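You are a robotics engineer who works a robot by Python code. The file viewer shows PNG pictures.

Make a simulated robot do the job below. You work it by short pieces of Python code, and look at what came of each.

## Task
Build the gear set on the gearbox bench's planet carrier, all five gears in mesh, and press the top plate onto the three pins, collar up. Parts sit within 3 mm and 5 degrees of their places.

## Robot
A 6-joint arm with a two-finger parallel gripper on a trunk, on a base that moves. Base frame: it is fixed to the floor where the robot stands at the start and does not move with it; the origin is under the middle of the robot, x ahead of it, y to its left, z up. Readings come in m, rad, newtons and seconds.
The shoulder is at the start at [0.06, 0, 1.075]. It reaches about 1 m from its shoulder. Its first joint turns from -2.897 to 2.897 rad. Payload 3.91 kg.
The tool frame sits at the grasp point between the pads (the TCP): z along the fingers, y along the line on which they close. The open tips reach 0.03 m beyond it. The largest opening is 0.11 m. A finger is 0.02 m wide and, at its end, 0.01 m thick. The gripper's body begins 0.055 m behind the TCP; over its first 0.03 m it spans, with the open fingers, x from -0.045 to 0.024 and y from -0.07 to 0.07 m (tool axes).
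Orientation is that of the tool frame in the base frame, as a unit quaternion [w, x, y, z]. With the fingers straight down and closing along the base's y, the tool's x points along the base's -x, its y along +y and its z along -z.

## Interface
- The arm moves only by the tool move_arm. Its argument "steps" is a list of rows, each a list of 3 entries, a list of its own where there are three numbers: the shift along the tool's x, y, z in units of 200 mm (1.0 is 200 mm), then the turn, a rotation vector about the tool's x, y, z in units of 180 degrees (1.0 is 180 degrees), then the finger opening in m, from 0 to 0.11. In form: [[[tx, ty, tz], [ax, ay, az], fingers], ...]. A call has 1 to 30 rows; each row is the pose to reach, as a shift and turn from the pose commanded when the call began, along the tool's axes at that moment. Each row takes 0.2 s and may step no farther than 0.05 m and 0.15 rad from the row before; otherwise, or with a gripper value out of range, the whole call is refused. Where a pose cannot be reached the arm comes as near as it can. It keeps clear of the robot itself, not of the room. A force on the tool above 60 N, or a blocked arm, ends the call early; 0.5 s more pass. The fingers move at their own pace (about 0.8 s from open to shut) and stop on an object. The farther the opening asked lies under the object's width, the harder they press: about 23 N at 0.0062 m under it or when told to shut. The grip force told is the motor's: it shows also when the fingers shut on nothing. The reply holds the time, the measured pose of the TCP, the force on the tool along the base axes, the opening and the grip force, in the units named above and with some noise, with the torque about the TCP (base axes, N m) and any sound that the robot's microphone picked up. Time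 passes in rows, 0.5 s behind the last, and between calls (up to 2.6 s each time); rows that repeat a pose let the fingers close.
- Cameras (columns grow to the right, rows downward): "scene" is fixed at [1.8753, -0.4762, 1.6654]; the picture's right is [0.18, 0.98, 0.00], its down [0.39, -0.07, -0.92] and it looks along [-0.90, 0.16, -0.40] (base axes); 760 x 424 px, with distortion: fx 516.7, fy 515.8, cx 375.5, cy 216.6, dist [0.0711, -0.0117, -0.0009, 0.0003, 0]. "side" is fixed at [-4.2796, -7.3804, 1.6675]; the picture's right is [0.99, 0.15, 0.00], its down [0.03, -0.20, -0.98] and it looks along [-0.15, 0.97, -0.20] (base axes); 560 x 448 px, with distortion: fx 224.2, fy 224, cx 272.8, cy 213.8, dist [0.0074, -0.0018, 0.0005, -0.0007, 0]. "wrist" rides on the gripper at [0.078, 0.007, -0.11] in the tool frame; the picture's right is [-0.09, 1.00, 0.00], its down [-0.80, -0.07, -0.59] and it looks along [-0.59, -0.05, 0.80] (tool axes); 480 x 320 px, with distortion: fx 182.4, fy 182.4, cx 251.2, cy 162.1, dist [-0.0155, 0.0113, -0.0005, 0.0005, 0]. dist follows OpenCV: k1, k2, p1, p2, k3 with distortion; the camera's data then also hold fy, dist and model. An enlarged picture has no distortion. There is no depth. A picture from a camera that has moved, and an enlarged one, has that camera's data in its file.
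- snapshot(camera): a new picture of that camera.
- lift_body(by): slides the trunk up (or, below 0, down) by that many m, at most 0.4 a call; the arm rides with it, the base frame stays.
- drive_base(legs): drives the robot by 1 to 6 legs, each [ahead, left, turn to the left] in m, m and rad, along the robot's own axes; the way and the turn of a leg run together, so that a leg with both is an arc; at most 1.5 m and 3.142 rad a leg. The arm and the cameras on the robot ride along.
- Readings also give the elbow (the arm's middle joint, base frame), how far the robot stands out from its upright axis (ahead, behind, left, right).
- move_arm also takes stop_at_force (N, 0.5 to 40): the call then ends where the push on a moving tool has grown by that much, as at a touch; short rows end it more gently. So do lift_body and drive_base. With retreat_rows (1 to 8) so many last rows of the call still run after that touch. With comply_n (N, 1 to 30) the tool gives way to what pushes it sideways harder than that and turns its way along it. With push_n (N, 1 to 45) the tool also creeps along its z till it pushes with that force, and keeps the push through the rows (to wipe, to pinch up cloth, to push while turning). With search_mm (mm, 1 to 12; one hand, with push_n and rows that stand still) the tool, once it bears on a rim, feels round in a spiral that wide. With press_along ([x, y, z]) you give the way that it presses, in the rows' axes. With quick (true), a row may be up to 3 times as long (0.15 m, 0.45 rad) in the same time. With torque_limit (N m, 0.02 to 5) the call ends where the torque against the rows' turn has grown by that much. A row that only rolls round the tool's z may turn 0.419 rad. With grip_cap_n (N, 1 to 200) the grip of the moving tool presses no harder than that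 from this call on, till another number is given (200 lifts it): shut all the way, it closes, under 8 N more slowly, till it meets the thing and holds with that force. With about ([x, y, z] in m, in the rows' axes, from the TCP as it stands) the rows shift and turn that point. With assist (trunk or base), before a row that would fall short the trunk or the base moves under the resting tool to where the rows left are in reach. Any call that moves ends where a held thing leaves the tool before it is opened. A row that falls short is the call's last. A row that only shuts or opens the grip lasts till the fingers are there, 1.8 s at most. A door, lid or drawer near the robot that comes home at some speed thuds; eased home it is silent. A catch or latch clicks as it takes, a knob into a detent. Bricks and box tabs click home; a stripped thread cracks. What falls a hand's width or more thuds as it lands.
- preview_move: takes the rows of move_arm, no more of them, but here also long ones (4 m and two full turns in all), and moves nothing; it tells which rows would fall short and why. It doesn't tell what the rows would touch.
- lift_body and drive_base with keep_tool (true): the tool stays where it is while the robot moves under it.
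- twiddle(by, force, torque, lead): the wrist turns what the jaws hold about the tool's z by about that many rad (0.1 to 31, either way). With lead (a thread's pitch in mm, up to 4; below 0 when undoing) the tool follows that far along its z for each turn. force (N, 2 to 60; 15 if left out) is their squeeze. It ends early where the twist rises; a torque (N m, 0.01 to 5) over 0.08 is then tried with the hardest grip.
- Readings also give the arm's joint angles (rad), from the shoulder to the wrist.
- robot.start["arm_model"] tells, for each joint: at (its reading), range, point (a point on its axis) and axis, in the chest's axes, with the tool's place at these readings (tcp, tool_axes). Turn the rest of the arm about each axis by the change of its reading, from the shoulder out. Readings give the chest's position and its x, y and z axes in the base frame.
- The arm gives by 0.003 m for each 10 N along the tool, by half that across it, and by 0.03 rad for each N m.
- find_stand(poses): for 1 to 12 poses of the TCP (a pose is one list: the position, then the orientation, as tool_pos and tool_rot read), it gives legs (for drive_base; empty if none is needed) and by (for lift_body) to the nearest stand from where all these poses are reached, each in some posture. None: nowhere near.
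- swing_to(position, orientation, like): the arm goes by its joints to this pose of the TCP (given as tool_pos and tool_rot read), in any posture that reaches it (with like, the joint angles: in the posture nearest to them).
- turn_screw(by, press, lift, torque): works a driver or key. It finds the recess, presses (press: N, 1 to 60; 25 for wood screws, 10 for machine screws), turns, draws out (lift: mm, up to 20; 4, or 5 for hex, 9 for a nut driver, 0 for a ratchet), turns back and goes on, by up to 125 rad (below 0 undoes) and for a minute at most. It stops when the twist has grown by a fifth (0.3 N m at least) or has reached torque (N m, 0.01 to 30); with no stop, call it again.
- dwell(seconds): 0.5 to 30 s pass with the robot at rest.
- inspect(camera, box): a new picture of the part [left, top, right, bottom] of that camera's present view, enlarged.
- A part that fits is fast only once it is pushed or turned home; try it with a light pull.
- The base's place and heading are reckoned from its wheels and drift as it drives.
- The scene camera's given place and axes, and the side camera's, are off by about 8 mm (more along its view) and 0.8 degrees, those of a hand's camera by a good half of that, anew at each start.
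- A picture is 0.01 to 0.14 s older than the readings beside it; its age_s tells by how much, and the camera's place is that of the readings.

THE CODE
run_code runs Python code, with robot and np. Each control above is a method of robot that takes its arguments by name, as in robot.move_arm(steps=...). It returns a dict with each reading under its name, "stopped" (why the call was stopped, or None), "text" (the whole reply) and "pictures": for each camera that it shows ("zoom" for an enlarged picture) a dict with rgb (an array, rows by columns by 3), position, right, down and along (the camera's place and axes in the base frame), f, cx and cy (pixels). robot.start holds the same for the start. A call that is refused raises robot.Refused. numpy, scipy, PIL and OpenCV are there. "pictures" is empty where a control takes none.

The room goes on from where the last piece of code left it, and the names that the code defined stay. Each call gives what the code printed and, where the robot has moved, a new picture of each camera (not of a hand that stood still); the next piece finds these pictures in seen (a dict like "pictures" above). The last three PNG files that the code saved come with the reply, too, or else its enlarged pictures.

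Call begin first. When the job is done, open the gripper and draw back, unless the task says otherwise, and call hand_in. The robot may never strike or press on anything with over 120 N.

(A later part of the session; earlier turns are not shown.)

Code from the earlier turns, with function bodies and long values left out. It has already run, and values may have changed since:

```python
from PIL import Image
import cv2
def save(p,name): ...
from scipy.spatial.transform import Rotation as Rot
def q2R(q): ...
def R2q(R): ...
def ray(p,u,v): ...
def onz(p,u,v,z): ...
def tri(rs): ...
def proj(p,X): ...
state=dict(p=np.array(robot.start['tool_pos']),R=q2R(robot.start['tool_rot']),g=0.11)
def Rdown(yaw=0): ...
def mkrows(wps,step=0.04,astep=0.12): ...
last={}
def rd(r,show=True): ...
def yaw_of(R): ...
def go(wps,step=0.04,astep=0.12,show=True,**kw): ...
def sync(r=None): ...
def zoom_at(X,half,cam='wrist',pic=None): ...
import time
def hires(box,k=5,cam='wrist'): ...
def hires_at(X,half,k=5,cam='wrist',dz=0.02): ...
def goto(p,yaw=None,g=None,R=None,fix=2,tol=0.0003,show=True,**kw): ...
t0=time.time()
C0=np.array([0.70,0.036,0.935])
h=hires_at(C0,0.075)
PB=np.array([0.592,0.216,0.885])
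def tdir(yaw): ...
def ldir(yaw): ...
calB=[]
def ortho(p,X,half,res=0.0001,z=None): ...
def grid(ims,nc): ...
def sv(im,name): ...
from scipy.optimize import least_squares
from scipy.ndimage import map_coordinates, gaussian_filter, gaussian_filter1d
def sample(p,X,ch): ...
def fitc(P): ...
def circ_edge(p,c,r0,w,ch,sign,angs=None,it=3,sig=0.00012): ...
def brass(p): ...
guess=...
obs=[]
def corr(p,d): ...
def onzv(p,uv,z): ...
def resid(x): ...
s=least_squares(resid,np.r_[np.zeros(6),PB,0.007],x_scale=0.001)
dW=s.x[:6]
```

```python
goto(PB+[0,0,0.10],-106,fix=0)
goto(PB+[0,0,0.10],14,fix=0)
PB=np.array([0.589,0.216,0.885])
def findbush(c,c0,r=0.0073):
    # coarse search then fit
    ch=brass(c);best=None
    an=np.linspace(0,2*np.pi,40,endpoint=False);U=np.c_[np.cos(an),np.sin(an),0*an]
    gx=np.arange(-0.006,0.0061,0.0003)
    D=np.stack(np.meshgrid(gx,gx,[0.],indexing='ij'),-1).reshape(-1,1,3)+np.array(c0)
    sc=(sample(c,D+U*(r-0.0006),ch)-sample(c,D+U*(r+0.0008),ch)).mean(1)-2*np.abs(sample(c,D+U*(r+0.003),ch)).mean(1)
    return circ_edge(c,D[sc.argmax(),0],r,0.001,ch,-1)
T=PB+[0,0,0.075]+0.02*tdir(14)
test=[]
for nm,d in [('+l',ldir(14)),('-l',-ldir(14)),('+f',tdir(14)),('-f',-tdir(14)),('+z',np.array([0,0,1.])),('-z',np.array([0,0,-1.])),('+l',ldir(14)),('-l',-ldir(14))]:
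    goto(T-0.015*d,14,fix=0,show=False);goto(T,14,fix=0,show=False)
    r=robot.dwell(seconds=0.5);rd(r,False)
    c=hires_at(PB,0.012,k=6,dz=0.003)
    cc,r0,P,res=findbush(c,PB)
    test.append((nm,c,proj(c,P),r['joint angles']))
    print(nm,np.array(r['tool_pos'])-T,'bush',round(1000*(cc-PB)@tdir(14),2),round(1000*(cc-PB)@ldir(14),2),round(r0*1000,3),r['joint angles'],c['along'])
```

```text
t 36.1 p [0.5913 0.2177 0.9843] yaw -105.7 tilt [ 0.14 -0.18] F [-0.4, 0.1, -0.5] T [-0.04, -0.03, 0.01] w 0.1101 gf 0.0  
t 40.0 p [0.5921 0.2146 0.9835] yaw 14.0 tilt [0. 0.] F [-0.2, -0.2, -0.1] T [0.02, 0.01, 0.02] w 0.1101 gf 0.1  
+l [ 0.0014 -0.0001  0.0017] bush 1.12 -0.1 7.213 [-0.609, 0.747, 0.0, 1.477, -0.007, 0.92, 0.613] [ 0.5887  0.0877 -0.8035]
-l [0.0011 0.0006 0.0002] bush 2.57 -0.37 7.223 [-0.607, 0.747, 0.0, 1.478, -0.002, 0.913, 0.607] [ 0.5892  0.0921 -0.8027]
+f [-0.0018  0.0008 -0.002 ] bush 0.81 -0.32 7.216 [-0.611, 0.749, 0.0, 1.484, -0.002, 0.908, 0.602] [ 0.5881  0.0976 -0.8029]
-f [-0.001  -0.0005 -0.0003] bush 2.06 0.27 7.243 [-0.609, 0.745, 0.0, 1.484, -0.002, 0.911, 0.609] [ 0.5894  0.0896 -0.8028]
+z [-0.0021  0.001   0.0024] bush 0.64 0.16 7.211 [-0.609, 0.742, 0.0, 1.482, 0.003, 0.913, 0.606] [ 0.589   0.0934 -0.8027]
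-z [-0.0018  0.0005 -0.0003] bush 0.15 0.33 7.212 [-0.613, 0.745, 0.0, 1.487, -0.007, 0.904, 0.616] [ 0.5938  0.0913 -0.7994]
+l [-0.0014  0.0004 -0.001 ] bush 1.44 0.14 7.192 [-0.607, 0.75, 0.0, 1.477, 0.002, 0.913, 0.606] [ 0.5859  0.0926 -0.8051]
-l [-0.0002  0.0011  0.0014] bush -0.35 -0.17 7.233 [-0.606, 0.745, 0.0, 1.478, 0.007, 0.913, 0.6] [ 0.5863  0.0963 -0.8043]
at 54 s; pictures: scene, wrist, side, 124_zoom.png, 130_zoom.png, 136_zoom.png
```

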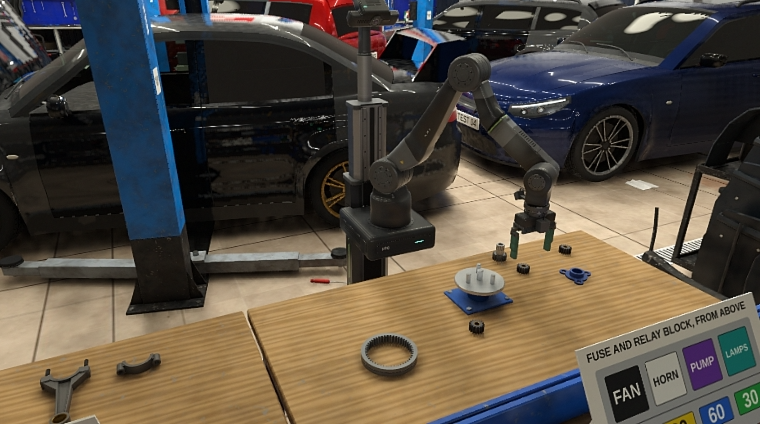

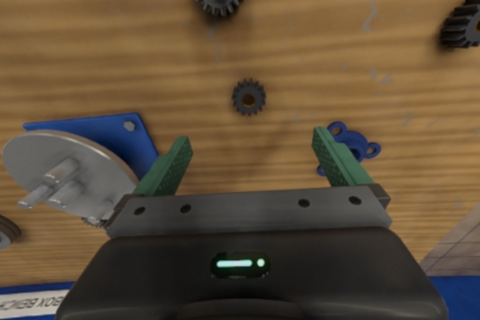

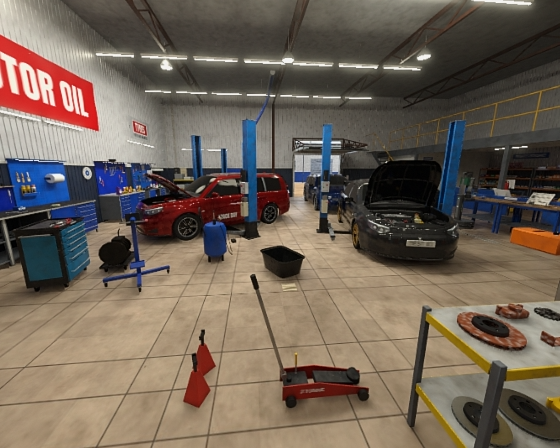

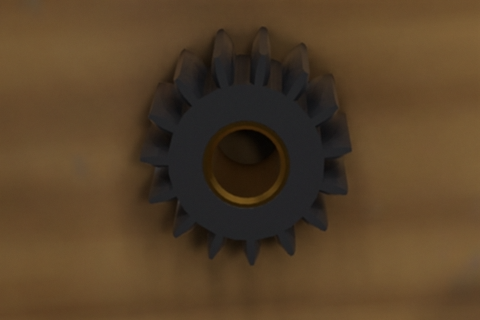

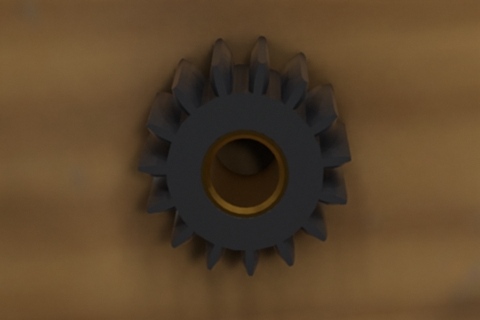

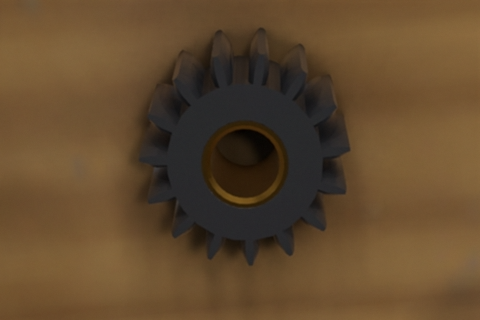

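```python
test2=[];ref=None
P0=state['p'].copy();R0=state['R'].copy()
for nm,d in [('0',np.zeros(3)),('0',np.zeros(3)),('+l',ldir(14)),('-l',-ldir(14)),('+f',tdir(14)),('-f',-tdir(14)),('+z',np.array([0,0,1.])),('-z',np.array([0,0,-1.])),('+l',ldir(14)),('-l',-ldir(14)),('+f',tdir(14)),('-f',-tdir(14)),('-z',np.array([0,0,-1.])),('-z',np.array([0,0,-1.]))]:
    go([(P0-0.015*d,R0,0.11)],show=False);go([(P0,R0,0.11)],show=False)
    r=robot.dwell(seconds=0.5);rd(r,False)
    c=hires_at(PB,0.012,k=6,dz=0.003)
    cc,r0,P,res=findbush(c,PB)
    if ref is None: ref=c
    c2=dict(c);c2.update({k:ref[k] for k in ['position','right','down','along']})
    c2c,r2,_,_=findbush(c2,PB)
    test2.append((nm,c,proj(c,P),r['joint angles']))
    print(nm,((np.array(r['tool_pos'])-P0)*1000).round(1),'bush(read)',round(1000*(cc-PB)@tdir(14),2),round(1000*(cc-PB)@ldir(14),2),'bush(fixed)',round(1000*(c2c-PB)@tdir(14),2),round(1000*(c2c-PB)@ldir(14),2),round(r2*1000,3),r['joint angles'],c['along'])
sv(c['rgb'],'a.png')
```

```text
0 [-0.1  0.3 -0.3] bush(read) -0.39 -0.17 bush(fixed) -0.39 -0.17 7.228 [-0.606, 0.745, 0.0, 1.478, 0.007, 0.913, 0.6] [ 0.5863  0.0962 -0.8044]
0 [-0.1  0.3 -0.3] bush(read) -0.39 -0.15 bush(fixed) -0.39 -0.16 7.227 [-0.606, 0.745, 0.0, 1.478, 0.007, 0.913, 0.6] [ 0.5863  0.0962 -0.8044]
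+l [ 2.4 -0.1 -0.6] bush(read) 2.44 -0.21 bush(fixed) -1.28 0.65 7.237 [-0.604, 0.747, 0.0, 1.478, 0.007, 0.913, 0.597] [ 0.5858  0.0966 -0.8047]
-l [-0.9 -1.4 -0.4] bush(read) 1.88 -0.25 bush(fixed) -0.08 2.23 7.193 [-0.602, 0.74, 0.0, 1.484, 0.007, 0.911, 0.597] [ 0.5873  0.0971 -0.8035]
+f [ 0.5 -1.9 -1.5] bush(read) 0.78 -0.14 bush(fixed) 0.04 0.81 7.248 [-0.604, 0.745, 0.0, 1.482, 0.007, 0.909, 0.599] [ 0.5856  0.0955 -0.8049]
-f [-0.7 -1.2 -0.7] bush(read) 0.98 -0.22 bush(fixed) -0.27 1.07 7.235 [-0.604, 0.744, 0.0, 1.482, 0.007, 0.911, 0.599] [ 0.5862  0.0974 -0.8043]
+z [ 1.9 -0.2 -1.7] bush(read) 1.04 -0.75 bush(fixed) -1.61 0.11 7.237 [-0.604, 0.747, 0.0, 1.475, 0.007, 0.915, 0.599] [ 0.5862  0.0955 -0.8045]
-z [ 2.3 -1.5 -0.7] bush(read) 0.33 0.16 bush(fixed) -2.3 1.7 7.195 [-0.6, 0.745, 0.0, 1.477, 0.007, 0.916, 0.595] [ 0.5857  0.0954 -0.8049]
+l [ 1.2 -0.2  0.3] bush(read) 1.38 -0.66 bush(fixed) -1.44 0.97 7.157 [-0.604, 0.742, 0.0, 1.478, 0.007, 0.916, 0.597] [ 0.5864  0.0973 -0.8042]
-l [ 0.1 -1.3 -1.1] bush(read) 1.65 0.31 bush(fixed) -1.23 1.14 7.227 [-0.602, 0.745, 0.0, 1.478, 0.007, 0.913, 0.597] [ 0.5851  0.0972 -0.8051]
+f [ 1.6 -0.2 -2.5] bush(read) 1.67 -1.0 bush(fixed) -1.39 1.24 7.287 [-0.602, 0.749, 0.0, 1.478, 0.007, 0.911, 0.595] [ 0.585   0.0971 -0.8052]
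-f [ 2.3 -0.4 -2.3] bush(read) 1.61 -0.08 bush(fixed) -1.26 -0.12 7.284 [-0.604, 0.749, 0.0, 1.477, 0.007, 0.911, 0.599] [ 0.5863  0.0964 -0.8044]
-z [ 0.7  0.4 -1.1] bush(read) 0.2 0.15 bush(fixed) -1.36 -1.14 7.229 [-0.606, 0.747, 0.0, 1.475, 0.007, 0.915, 0.6] [ 0.585   0.0976 -0.8051]
-z [-0.2  0.  -1.6] bush(read) 0.95 0.11 bush(fixed) 0.11 -0.12 7.284 [-0.606, 0.747, 0.0, 1.48, 0.007, 0.909, 0.6] [ 0.586   0.0971 -0.8045]
at 78 s; pictures: scene, wrist, side, a.png
```

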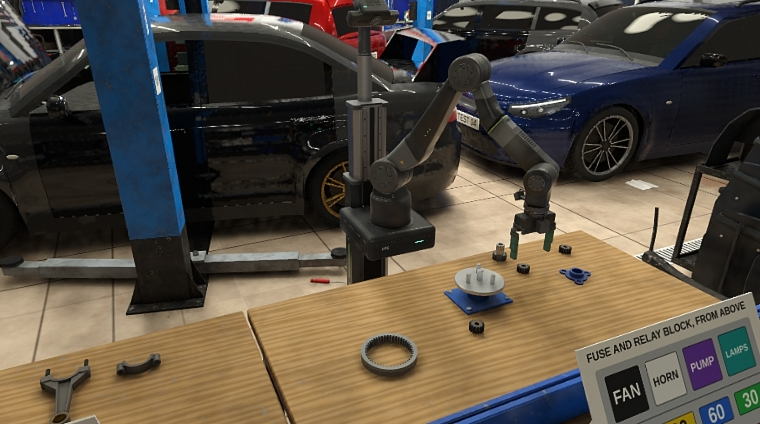

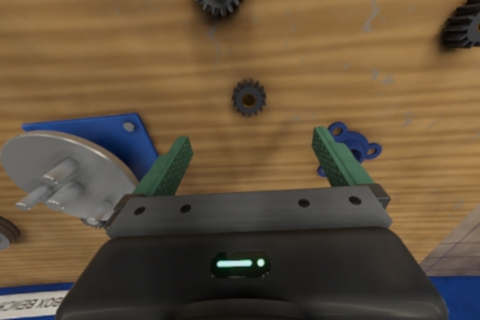

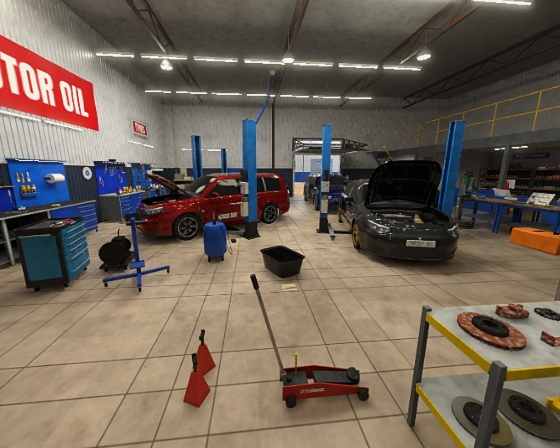

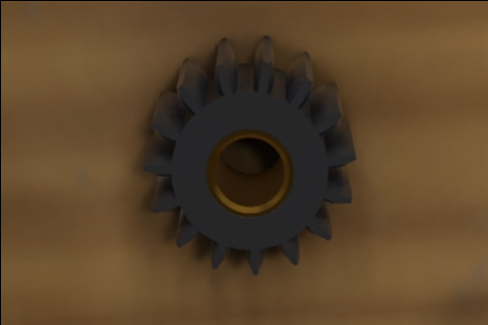

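```python
def mv(p,yaw=None,g=None,R=None,show=True,**kw):
    if R is None: R=Rdown(yaw) if yaw is not None else state['R']
    return go([(np.array(p,float),R,state['g'] if g is None else g)],show=show,**kw)
errs=[]
def settle():
    r=robot.dwell(seconds=0.5);rd(r,False)
    errs.append(np.r_[np.array(r['tool_pos'])-state['p'],Rot.from_matrix(q2R(r['tool_rot'])@state['R'].T).as_rotvec()]);return r
C0=np.array([0.70,0.036,0.935])
mv([0.62,0.2,1.03],14,show=False)
calC=[]
for yaw,zz,fw,lf in [(14,1.0,0.0,0),(14,1.0,0.035,0),(14,1.08,0.04,0.0),(14,1.03,0.03,0.07),(14,1.03,0.03,-0.07),(59,1.0,0.02,0),(104,1.0,0.02,0),(149,1.0,0.02,0),(-31,1.0,0.02,0),(-76,1.0,0.02,0),(-121,1.0,0.02,0),(14,1.0,0.02,0)]:
    mv(np.r_[C0[:2],zz]+fw*tdir(yaw)+lf*ldir(yaw),yaw,show=False);settle()
    calC.append(hires_at(C0,0.072,k=5,dz=0.015))
print(np.array(errs)*1000)
sv(grid([ortho(c,[0.70,0.036,0.945],0.08,0.0004) for c in calC],4),'a.png')
```

```text
[[ 1.7    -1.6    -0.7    -2.2281  1.7408 -1.8357]
 [ 1.1396 -0.0673  0.     -2.7154  5.7096 -1.8357]
 [-0.9118 -0.9769 -1.3    -2.7154  5.7096 -1.8357]
 [-0.9743 -2.9784 -0.2    -2.4717  3.7252 -1.8357]
 [-3.4434 -2.637  -2.     -2.4717  3.7252 -1.8357]
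 [-0.1008 -0.8433 -3.9     3.2541  6.4393 -0.3872]
 [ 0.2384 -1.5059 -2.1    -5.9629  2.1192 -1.7791]
 [-0.1567 -1.6008 -1.1    -4.7147  5.4601 -1.8055]
 [-0.5433 -0.5992 -2.8     1.0692  3.8554  4.5125]
 [-0.4384 -0.5941 -1.6    -3.4966  5.2698 -3.354 ]
 [ 1.4008  1.2433 -2.     -4.6959  4.2379 -3.113 ]
 [ 1.0941 -0.5384 -2.2    -0.7311  5.9539 -3.8206]]
at 110 s; pictures: scene, wrist, side, a.png
```

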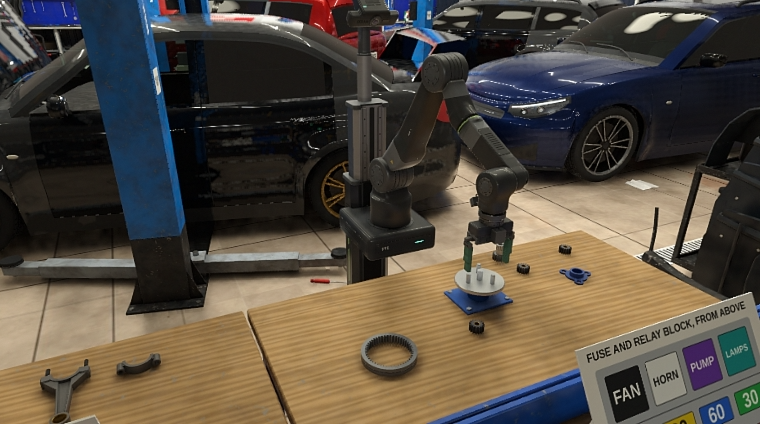

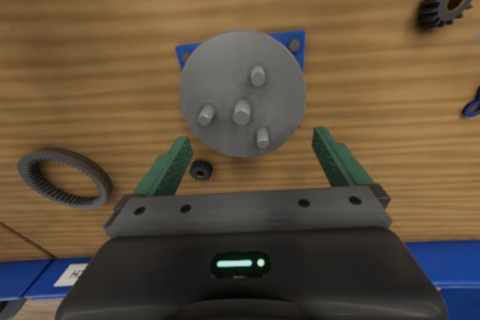

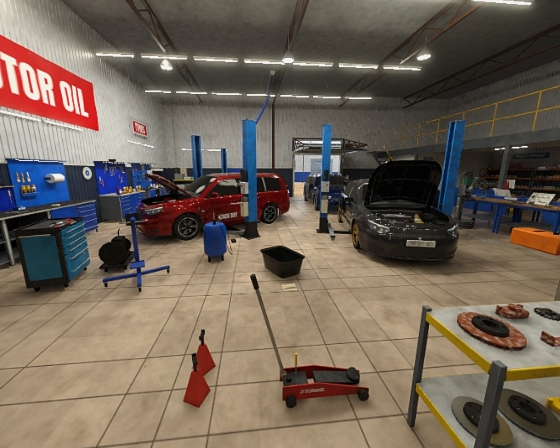

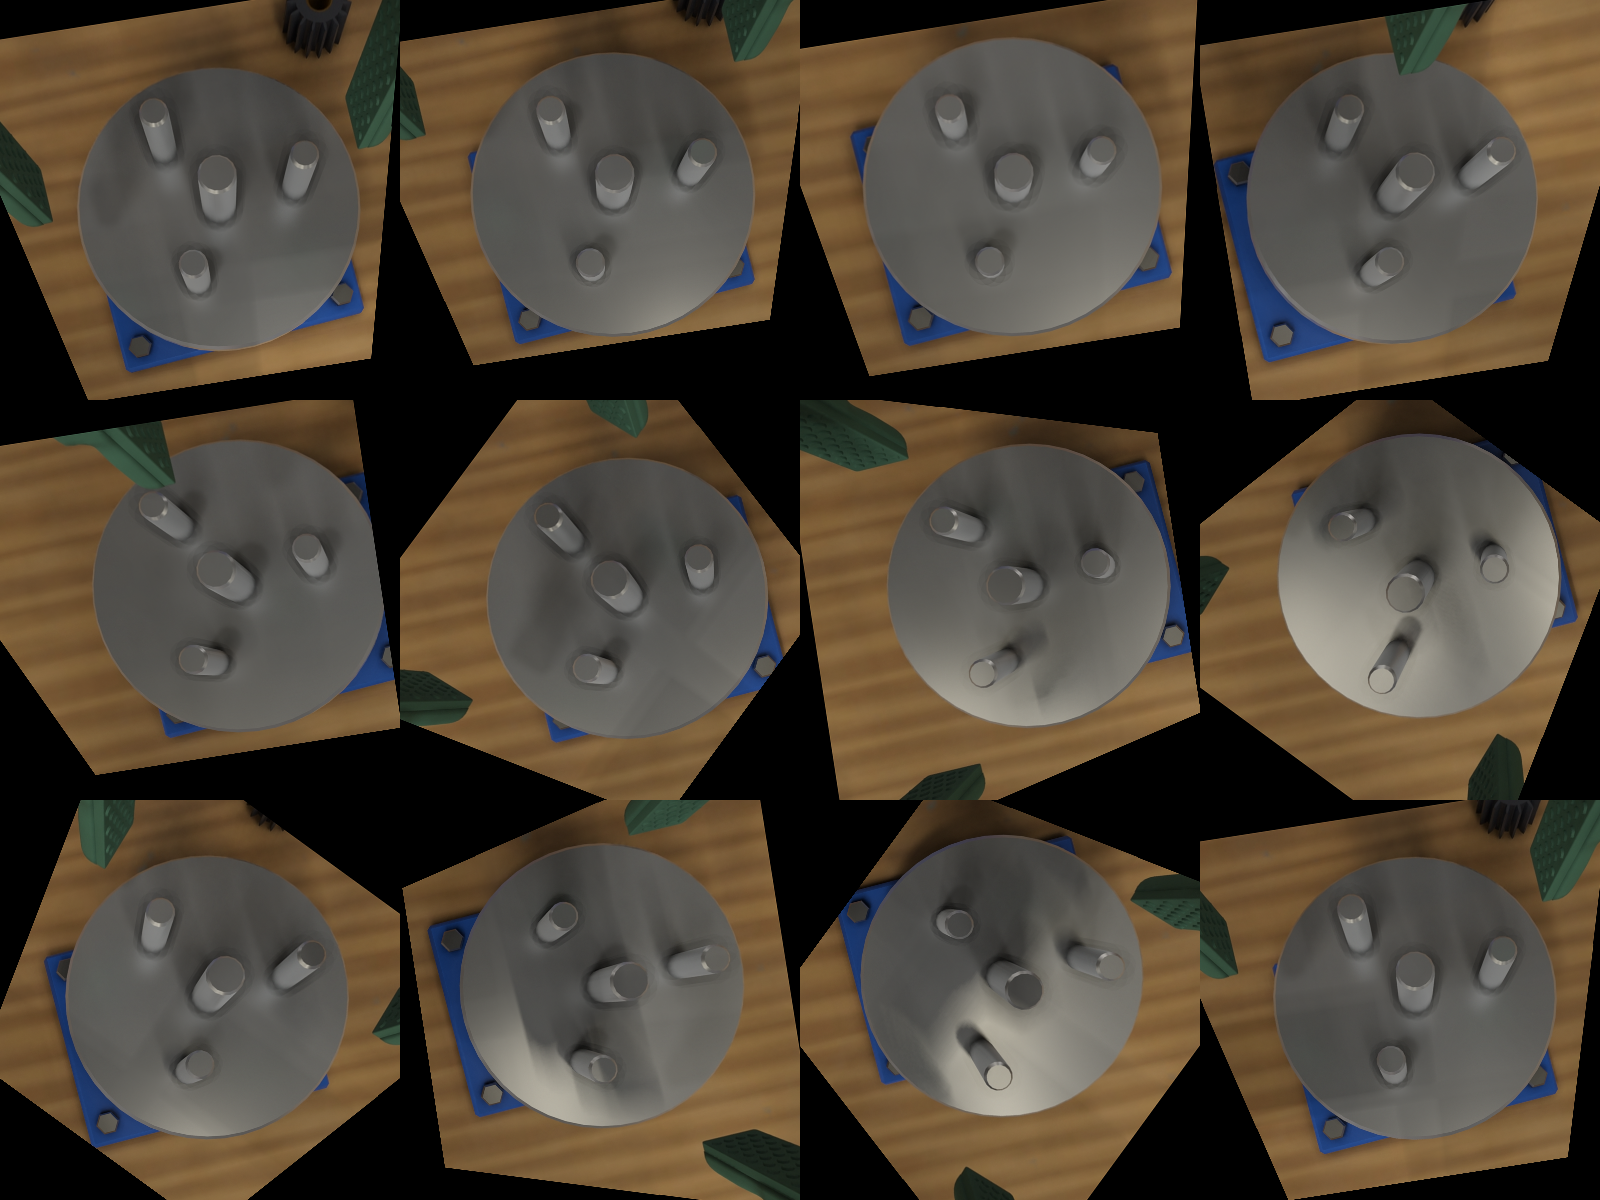

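```python
E=np.array(errs).mean(0);print(E)
state['p']=state['p']+E[:3];state['R']=Rot.from_rotvec(E[3:]).as_matrix()@state['R'];errs=[]
picks=[[(216,174),(153,113),(305,155),(193,264)],[(615,173),(551,110),(702,153),(591,263)],[(1013,171),(949,108),(1102,151),(990,261)],[(1415,171),(1349,109),(1501,151),(1390,261)],
[(215,570),(153,506),(306,548),(192,660)],[(609,579),(549,517),(699,558),(587,667)],[(1005,585),(943,521),(1095,563),(982,673)],[(1405,593),(1342,527),(1495,569),(1382,680)],
[(226,974),(160,912),(311,954),(200,1064)],[(630,980),(564,916),(716,960),(603,1069)],[(1024,990),(959,925),(1111,967),(999,1077)],[(1415,970),(1351,908),(1503,950),(1391,1060)]]
dcs=[(219,208),(613,193),(1012,186),(1392,197),(239,585),(627,598),(1028,585),(1419,576),(207,996),(602,985),(1002,975),(1415,998)]
def g2w(u,v): return np.array([0.70-((v%400)-199.5)*0.0004,0.036-((u%400)-199.5)*0.0004,0.945])
def satu(p):
    a=gaussian_filter(p['rgb'].astype(float),(0.8,0.8,0));return (a.max(2)-a.min(2))/(a.max(2)+10)
def gray(p): return gaussian_filter(p['rgb'].astype(float).mean(2),0.8)
def inpic(p,uv,m=4):
    H,Wd=p['rgb'].shape[:2];return (uv[:,0]>m)&(uv[:,1]>m)&(uv[:,0]<Wd-m)&(uv[:,1]<H-m)
obsC=[]
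for c,pk,dc in zip(calC,picks,dcs):
    c0=g2w(*dc);an=np.linspace(0,2*np.pi,180,endpoint=False);U=np.c_[np.cos(an),np.sin(an),0*an]
    R_=0.0565 if c['position'][2]<1.12 else 0.058
    ok=(U@(c['position']-c0)<R_)&inpic(c,proj(c,c0+U*(R_+0.004)))
    cc,r0,P,res=circ_edge(c,c0,R_,0.003,satu(c),1,angs=an[ok],sig=0.0002)
    o=dict(c=c,rim=proj(c,P),pins=proj(c,[g2w(*q) for q in pk]));obsC.append(o)
    print(cc,r0,len(P),np.median(np.abs(res)))
def wcorr(p,e):
    q=dict(p);Rn=Rot.from_rotvec(e[3:]).as_matrix();t=p['tool'][0]
    q['position']=t+Rn@(p['position']-t)+e[:3]
    for k in ['right','down','along']: q[k]=Rn@p[k]
    return q
def pinsof(cx,cy,a,Rp,zp,zc):
    return np.array([[cx,cy,zc]]+[[cx+Rp*np.cos(a-k*2*np.pi/3),cy+Rp*np.sin(a-k*2*np.pi/3),zp] for k in range(3)])
def resid(x,vb=False):
    d=x[:6];cx,cy,zd,Rd,a,Rp,zp,zc=x[6:14];bx,by,bz,br=x[14:18]
    out=[x[:3]/0.004,x[3:6]/0.008]
    PP=pinsof(cx,cy,a,Rp,zp,zc)
    for i,o in enumerate(obsC):
        e=x[18+6*i:24+6*i];c=wcorr(corr(o['c'],d),e)
        P=onzv(c,o['rim'],zd);out.append((np.hypot(P[:,0]-cx,P[:,1]-cy)-Rd)/0.0001/np.sqrt(len(P)/8))
        out.append(((onzv(c,o['pins'],PP[:,2])-PP)[:,:2]/0.0003).ravel())
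        out.append(e/np.r_[[0.0008]*3,[0.0015]*3])
    for c,uv in obsB:
        P=onzv(corr(c,d),uv,bz);m=P.mean(0)
        xx,_=fitlin(P);out.append(np.r_[(xx[:2]-[bx,by])/0.0008,(xx[2]-br)/0.00008])
    return np.concatenate(out)
def fitlin(P):
    m=P[:,:2].mean(0);Q=P[:,:2]-m
    s=np.linalg.lstsq(np.c_[2*Q,np.ones(len(Q))],(Q**2).sum(1),rcond=None)[0]
    return np.r_[s[:2]+m,np.sqrt(s[2]+s[0]**2+s[1]**2)],None
obsB=obs+[(t[1],t[2]) for t in test]
x0=np.r_[np.zeros(6),0.705,0.03,0.925,0.063,np.radians(45),0.035,0.955,0.955,PB,0.0073,np.zeros(6*len(obsC))]
s=least_squares(resid,x0,x_scale=0.001);print(s.x[:18],s.cost,len(s.fun))
print(np.sqrt(np.diag(np.linalg.inv(s.jac.T@s.jac)))[:18]);print((s.x[18:].reshape(-1,6)*1000).round(1))
sol=s.x.copy()
```

```text
[-0.0001 -0.0011 -0.0017 -0.0023  0.0045 -0.0016]
[0.6962 0.0284 0.945 ] 0.056461106106387 122 6.0061818367776465e-05
[0.7019 0.0308 0.945 ] 0.0567110602010222 152 0.00011550111167482266
[0.7052 0.031  0.945 ] 0.059677958284393776 153 0.00011886867678094146
[0.7004 0.0393 0.945 ] 0.05817345278812949 114 0.00011955058623970907
[0.7054 0.0207 0.945 ] 0.05820902591984972 101 5.685359890966399e-05
[0.7004 0.025  0.945 ] 0.05612199146188832 168 0.00016950312681905666
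[0.7054 0.0244 0.945 ] 0.05655599786678562 132 9.730271525489748e-05
[0.7097 0.0282 0.945 ] 0.05684119767866117 144 7.550640445323081e-05
[0.7009 0.0332 0.945 ] 0.05654491133939682 141 0.0001039969880015576
[0.7056 0.0354 0.945 ] 0.05681021185496192 138 5.970055899887777e-05
[0.7097 0.0354 0.945 ] 0.05643631368753832 141 5.259477758240427e-05
[0.7005 0.0299 0.945 ] 0.05642969426168527 149 8.42953200340113e-05
[ 0.0012 -0.0043 -0.003  -0.0049 -0.0033 -0.0069  0.7064  0.0293  0.9149  0.0672  0.7815  0.0367  0.9439  0.9463  0.5885  0.216   0.8766  0.0076] 124.56809229000663 1880
[0.0004 0.0024 0.0032 0.0013 0.0029 0.0038 0.0003 0.0003 0.0041 0.0004 0.0049 0.0002 0.0041 0.0041 0.0003 0.0002 0.0042 0.    ]
[[ 0.8  0.4  0.4  0.7  1.1 -0.1]
 [ 0.6 -0.3 -0.   0.1  0.1  0.1]
 [-0.5 -0.2  0.1  0.2 -0.3 -0.1]
 [-0.3 -0.4 -0.9 -0.  -0.5 -0.4]
 [-0.5  0.6 -0.2 -0.8  0.8  0.1]
 [ 1.   0.7  1.  -0.6 -2.6  0.2]
 [ 0.4  0.3  0.1 -0.5 -1.   0.2]
 [-0.  -1.3 -0.7 -1.  -0.1 -0.2]
 [ 0.1  0.5  0.   0.3 -0.5 -0.2]
 [-0.6  0.2 -0.7 -0.3 -0.   0.7]
 [-0.4 -0.3  0.3 -0.9  0.4 -0.2]
 [-0.6 -0.2  0.4  1.3  0.  -0.1]]
at 110 s; pictures: none, as the robot has not moved
```

```python
dW=sol[:6]
mv([0.66,0.16,1.0],14,show=False)
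fing=[]
for w in [0.11,0.07,0.036,0.0]:
    go([(state['p'],state['R'],w,6)],show=False);r=settle()
    h=hires([160,115,350,200],k=5);h['w']=r['gripper_width'];fing.append(h);print(h['w'],h['rgb'].shape,h['cx'],h['cy'],r['gripper_force'])
mv(state['p'],g=0.06,show=False)
sv(np.vstack([f['rgb'] for f in fing[:2]]),'a.png');sv(np.vstack([f['rgb'] for f in fing[2:]]),'b.png')
```

```text
0.1101 (426, 953, 3) 457.90879048248513 236.28816920026438 0.1
0.0702 (426, 953, 3) 457.90879048248513 236.28816920026438 0.0
0.0358 (426, 953, 3) 457.90879048248513 236.28816920026438 0.1
0.0 (426, 953, 3) 457.90879048248513 236.28816920026438 18.1
at 121 s; pictures: scene, wrist, side, a.png, b.png
```

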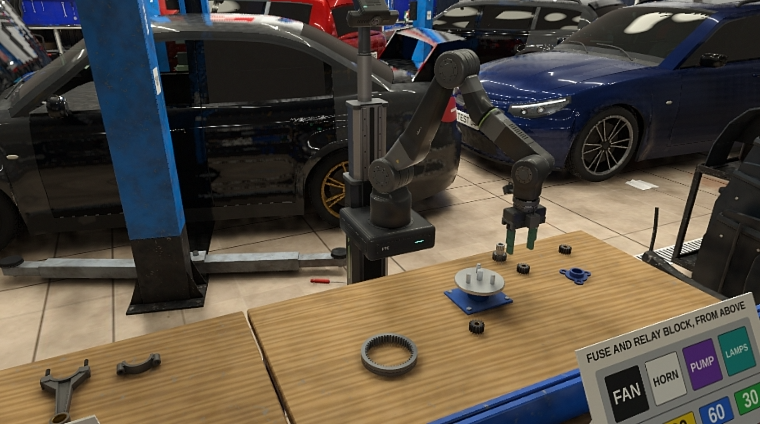

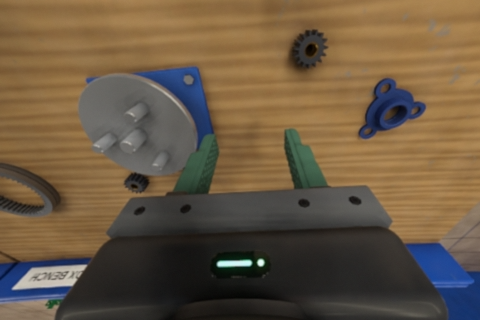

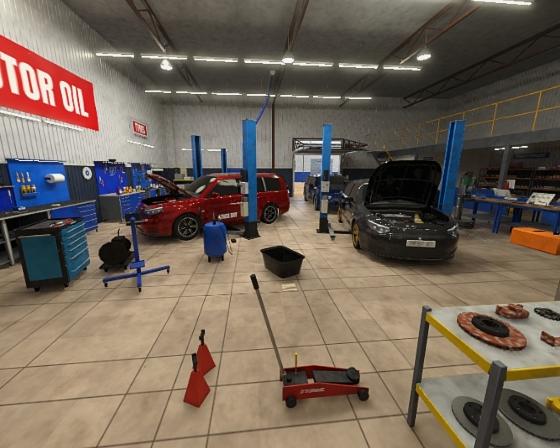

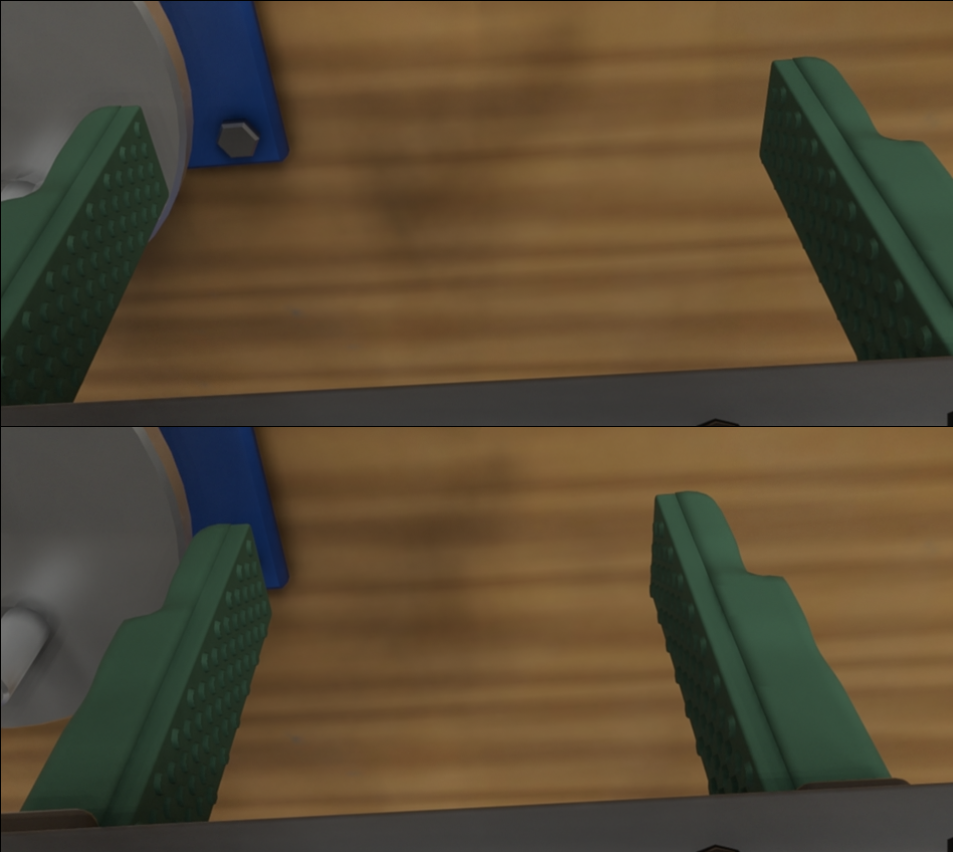

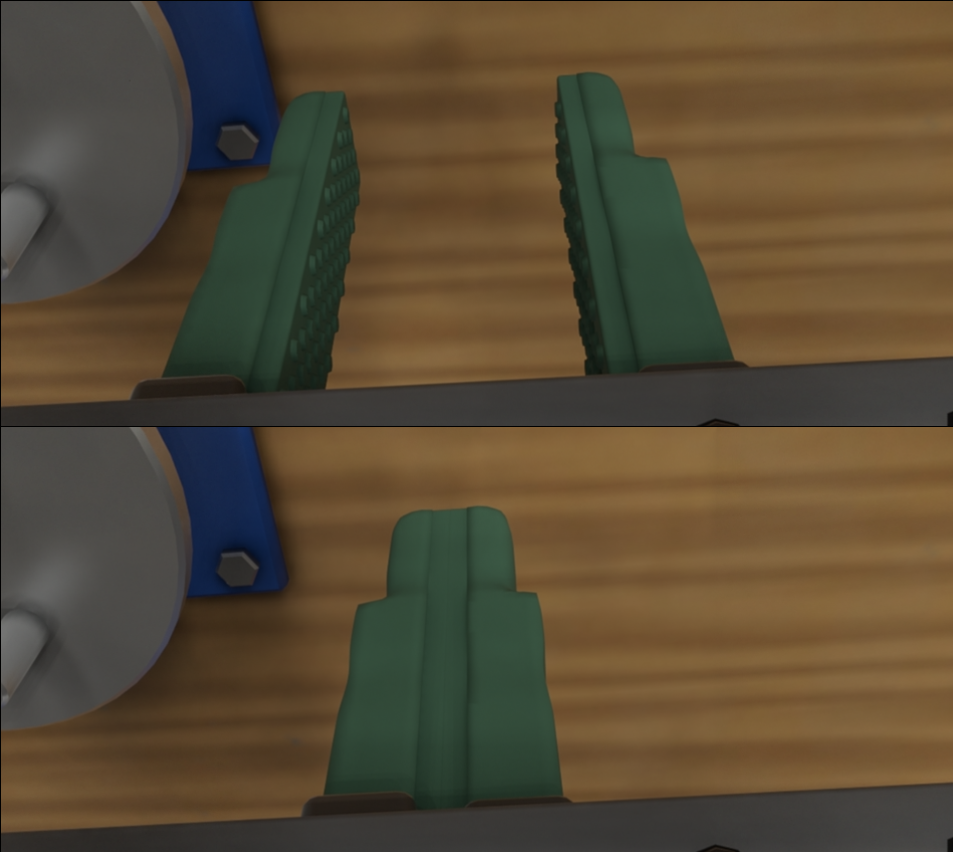

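```python
# nominal camera in the tool frame (mean over many readings)
ps=[];Rs=[]
for c in calC+calB+[t[1] for t in test+test2]:
    tp,tR=c['tool'];ps.append(tR.T@(c['position']-tp));Rs.append(tR.T@np.c_[c['right'],c['down'],c['along']])
camP=np.mean(ps,0);U,_,Vt=np.linalg.svd(np.mean(Rs,0));camR=U@Vt;print(camP,np.std(ps,0));print(camR.T)
def intool(p,d=None):
    q=dict(p);q['position']=camP;q['right'],q['down'],q['along']=camR.T
    return corr(q,dW if d is None else d)
fp=[(0.1101,-1,1,139,107),(0.1101,1,1,773,62),(0.1101,-1,-1,168,195),(0.1101,1,-1,760,153),(0.0702,-1,1,250,99),(0.0702,1,1,656,69),(0.0702,-1,-1,271,186),(0.0702,1,-1,650,162),(0.0358,-1,1,344,92),(0.0358,1,1,558,76)]
ft=intool(fing[0])
for sx in (1,-1):
    rs=[]
    for w,sy,s_,u,v in fp:
        if s_==sx:
            o,d=ray(ft,u,v);rs.append((o-[0,sy*w/2,0],d))
    print(sx,tri(rs))
def resid2(x):
    f=intool(fing[0],x[:6]);hw,gap=x[-2:]
    X=np.array([[sx*hw,sy*(w/2+gap),0.03] for w,sy,sx,u,v in fp])
    return np.r_[resid(x[:-2]),((proj(f,X)-np.array([q[3:] for q in fp]))/1.5).ravel(),(hw-0.01)/0.0005,gap/0.0004]
s=least_squares(resid2,np.r_[sol,0.01,0],x_scale=0.001);print(s.x[:18],s.x[-2:],s.cost,len(s.fun),s.fun[-22:].round(1))
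print(np.sqrt(np.diag(np.linalg.inv(s.jac.T@s.jac)))[:18])
sol2=s.x.copy()
```

```text
[ 0.0779  0.0065 -0.1099] [0.0009 0.0008 0.0007]
[[-0.0883  0.9961  0.0004]
 [-0.8012 -0.0708 -0.5943]
 [-0.5919 -0.0528  0.8043]]
1 (array([ 0.0104, -0.0003,  0.0318]), [np.float64(0.00015474460083005832), np.float64(0.0003643753601161487), np.float64(3.618345265759966e-05), np.float64(7.413750693812296e-05), np.float64(0.0005813299309747847), np.float64(0.0006350728730133192)])
-1 (array([-0.0084, -0.0005,  0.0324]), [np.float64(0.0002143669448860313), np.float64(0.00015478784209752375), np.float64(0.00021058469298863752), np.float64(0.0001480440719154907)])
[ 0.0015 -0.002  -0.0063 -0.005  -0.0025 -0.0083  0.7064  0.0295  0.9187  0.0672  0.7832  0.0367  0.9477  0.9501  0.5884  0.2163  0.8803  0.0076] [0.0094 0.0006] 132.53007273426817 1902 [ 0.4 -0.3  0.3 -0.6  0.2 -0.9  0.6  1.  -0.2 -0.2  0.1  0.3  0.3  0.6  1.  -0.2  1.2 -0.1 -1.1  0.4 -1.2  1.5]
[0.0002 0.0002 0.0006 0.0012 0.0015 0.0016 0.0003 0.0002 0.0008 0.0003 0.0024 0.0002 0.0007 0.0007 0.0003 0.0002 0.0008 0.    ]
at 121 s; pictures: none, as the robot has not moved
```

```python
dW=sol2[:6]
CC=sol2[6:8].copy();ZD=sol2[8];RD=sol2[9];PA0=sol2[10];RP=sol2[11];ZP=sol2[12];ZC=sol2[13]
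def look(X,half,k=5,dz=0.015):
    settle();h=corr(hires_at(X,half,k=k,dz=dz),dW);return h
V={}
SUN=np.array([0.497,0.18,0.88])
mv([0.56,0.19,0.99],14,0.11,show=False);V['sun1']=look(SUN+[0,0,0.015],0.035,6,0.02)
mv([0.51,0.18,0.97],14,0.11,show=False);V['sun2']=look(SUN+[0,0,0.015],0.035,6,0.02)
mv([0.53,0.40,0.97],14,0.11,show=False);V['pC']=look([0.49,0.40,0.88],0.035,6)
mv([0.69,0.36,0.96],14,0.11,show=False);V['pl1']=look([0.643,0.35,0.875],0.055,6)
mv([0.645,0.35,0.94],14,0.11,show=False);V['pl2']=look([0.643,0.35,0.875],0.055,6)
sv(grid([ortho(V['sun1'],SUN,0.04,0.00016),ortho(V['sun2'],SUN,0.04,0.00016),ortho(V['pC'],[0.49,0.40,0.8803],0.04,0.00016)],3),'a.png')
sv(grid([ortho(V['pl1'],[0.643,0.35,0.866],0.06,0.00016),ortho(V['pl2'],[0.643,0.35,0.866],0.06,0.00016)],2),'b.png')
```

```text
at 130 s; pictures: scene, wrist, side, a.png, b.png
```

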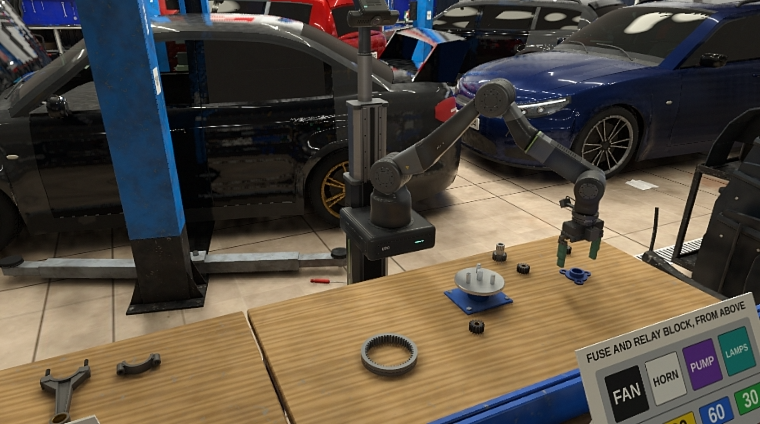

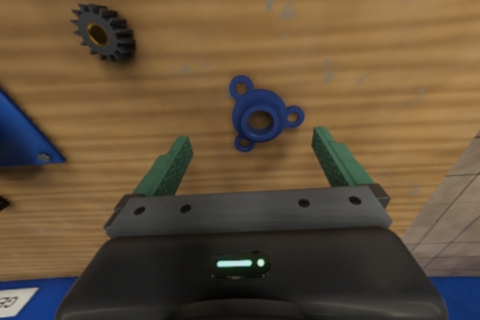

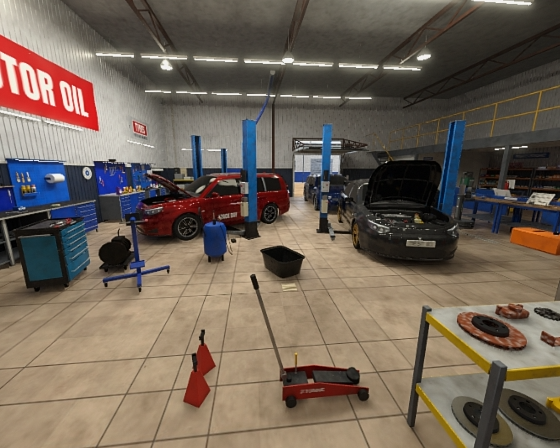

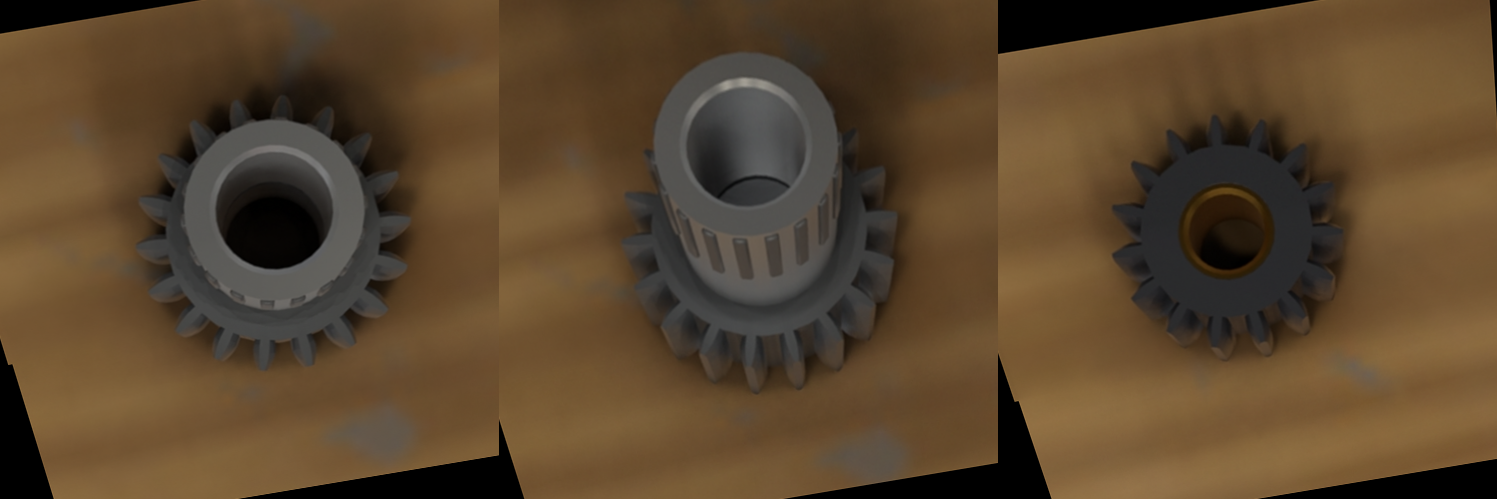

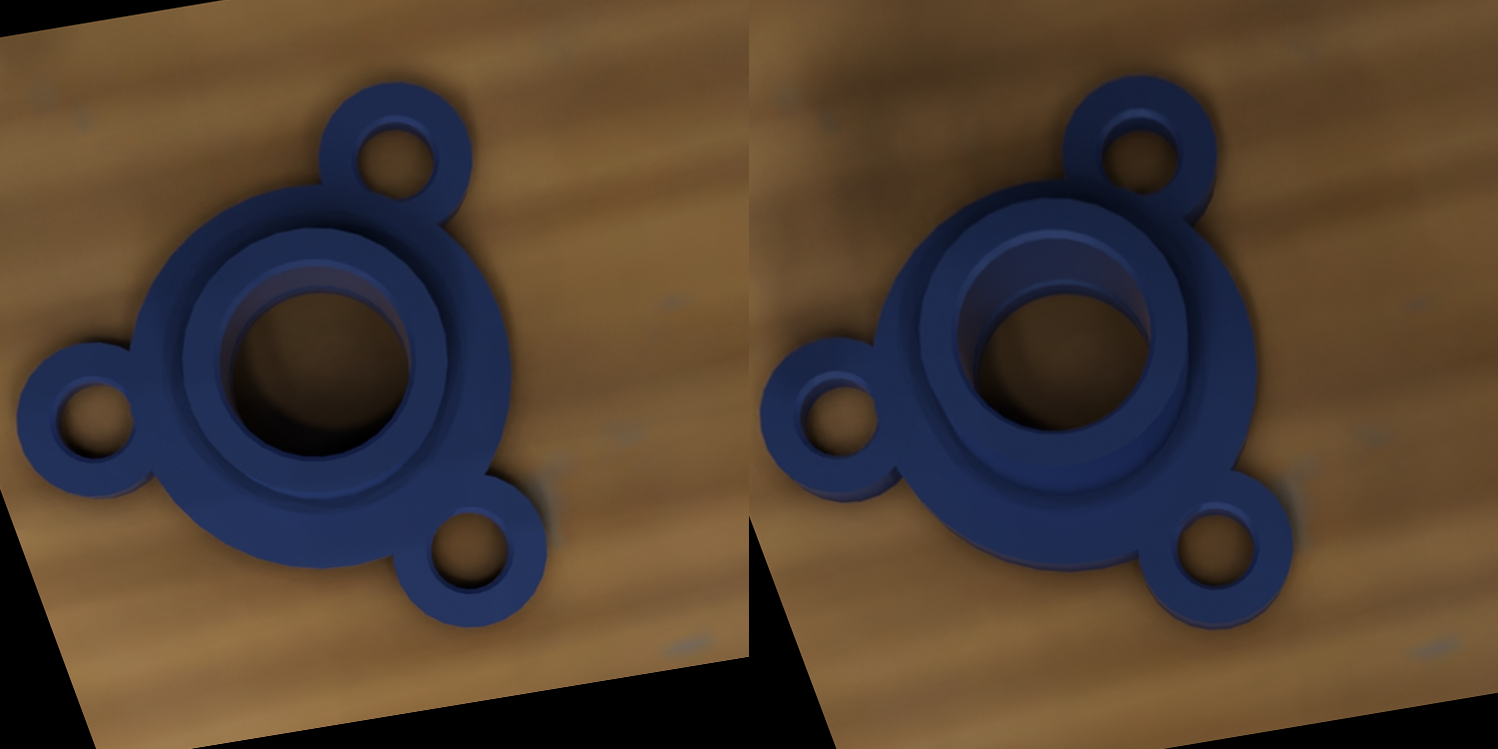

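```python
mv([0.66,0.33,1.03],14,show=False);mv([0.86,0.0,1.03],14,show=False)
mv([0.875,-0.005,0.97],14,show=False);V['pA']=look([0.83,-0.014,0.88],0.035,6)
r=robot.preview_move(steps=mkrows([([0.93,-0.25,0.98],Rdown(14),0.11)])[0]);print(r['text'])
mv([0.93,-0.25,0.98],14);V['ring1']=look([0.90,-0.26,0.875],0.085,5)
sv(ortho(V['pA'],[0.83,-0.014,0.8803],0.04,0.00016),'a.png')
sv(ortho(V['ring1'],[0.90,-0.26,0.8803],0.085,0.00016),'b.png')
```

```text
every row is in reach
t 137.9 p [ 0.9249 -0.2511  0.9769] yaw 14.1 tilt [-0.16  0.33] F [-0.4, 0.3, 0.4] T [0.03, -0.02, 0.01] w 0.1097 gf 0.0
at 138 s; pictures: scene, wrist, side, a.png, b.png
```

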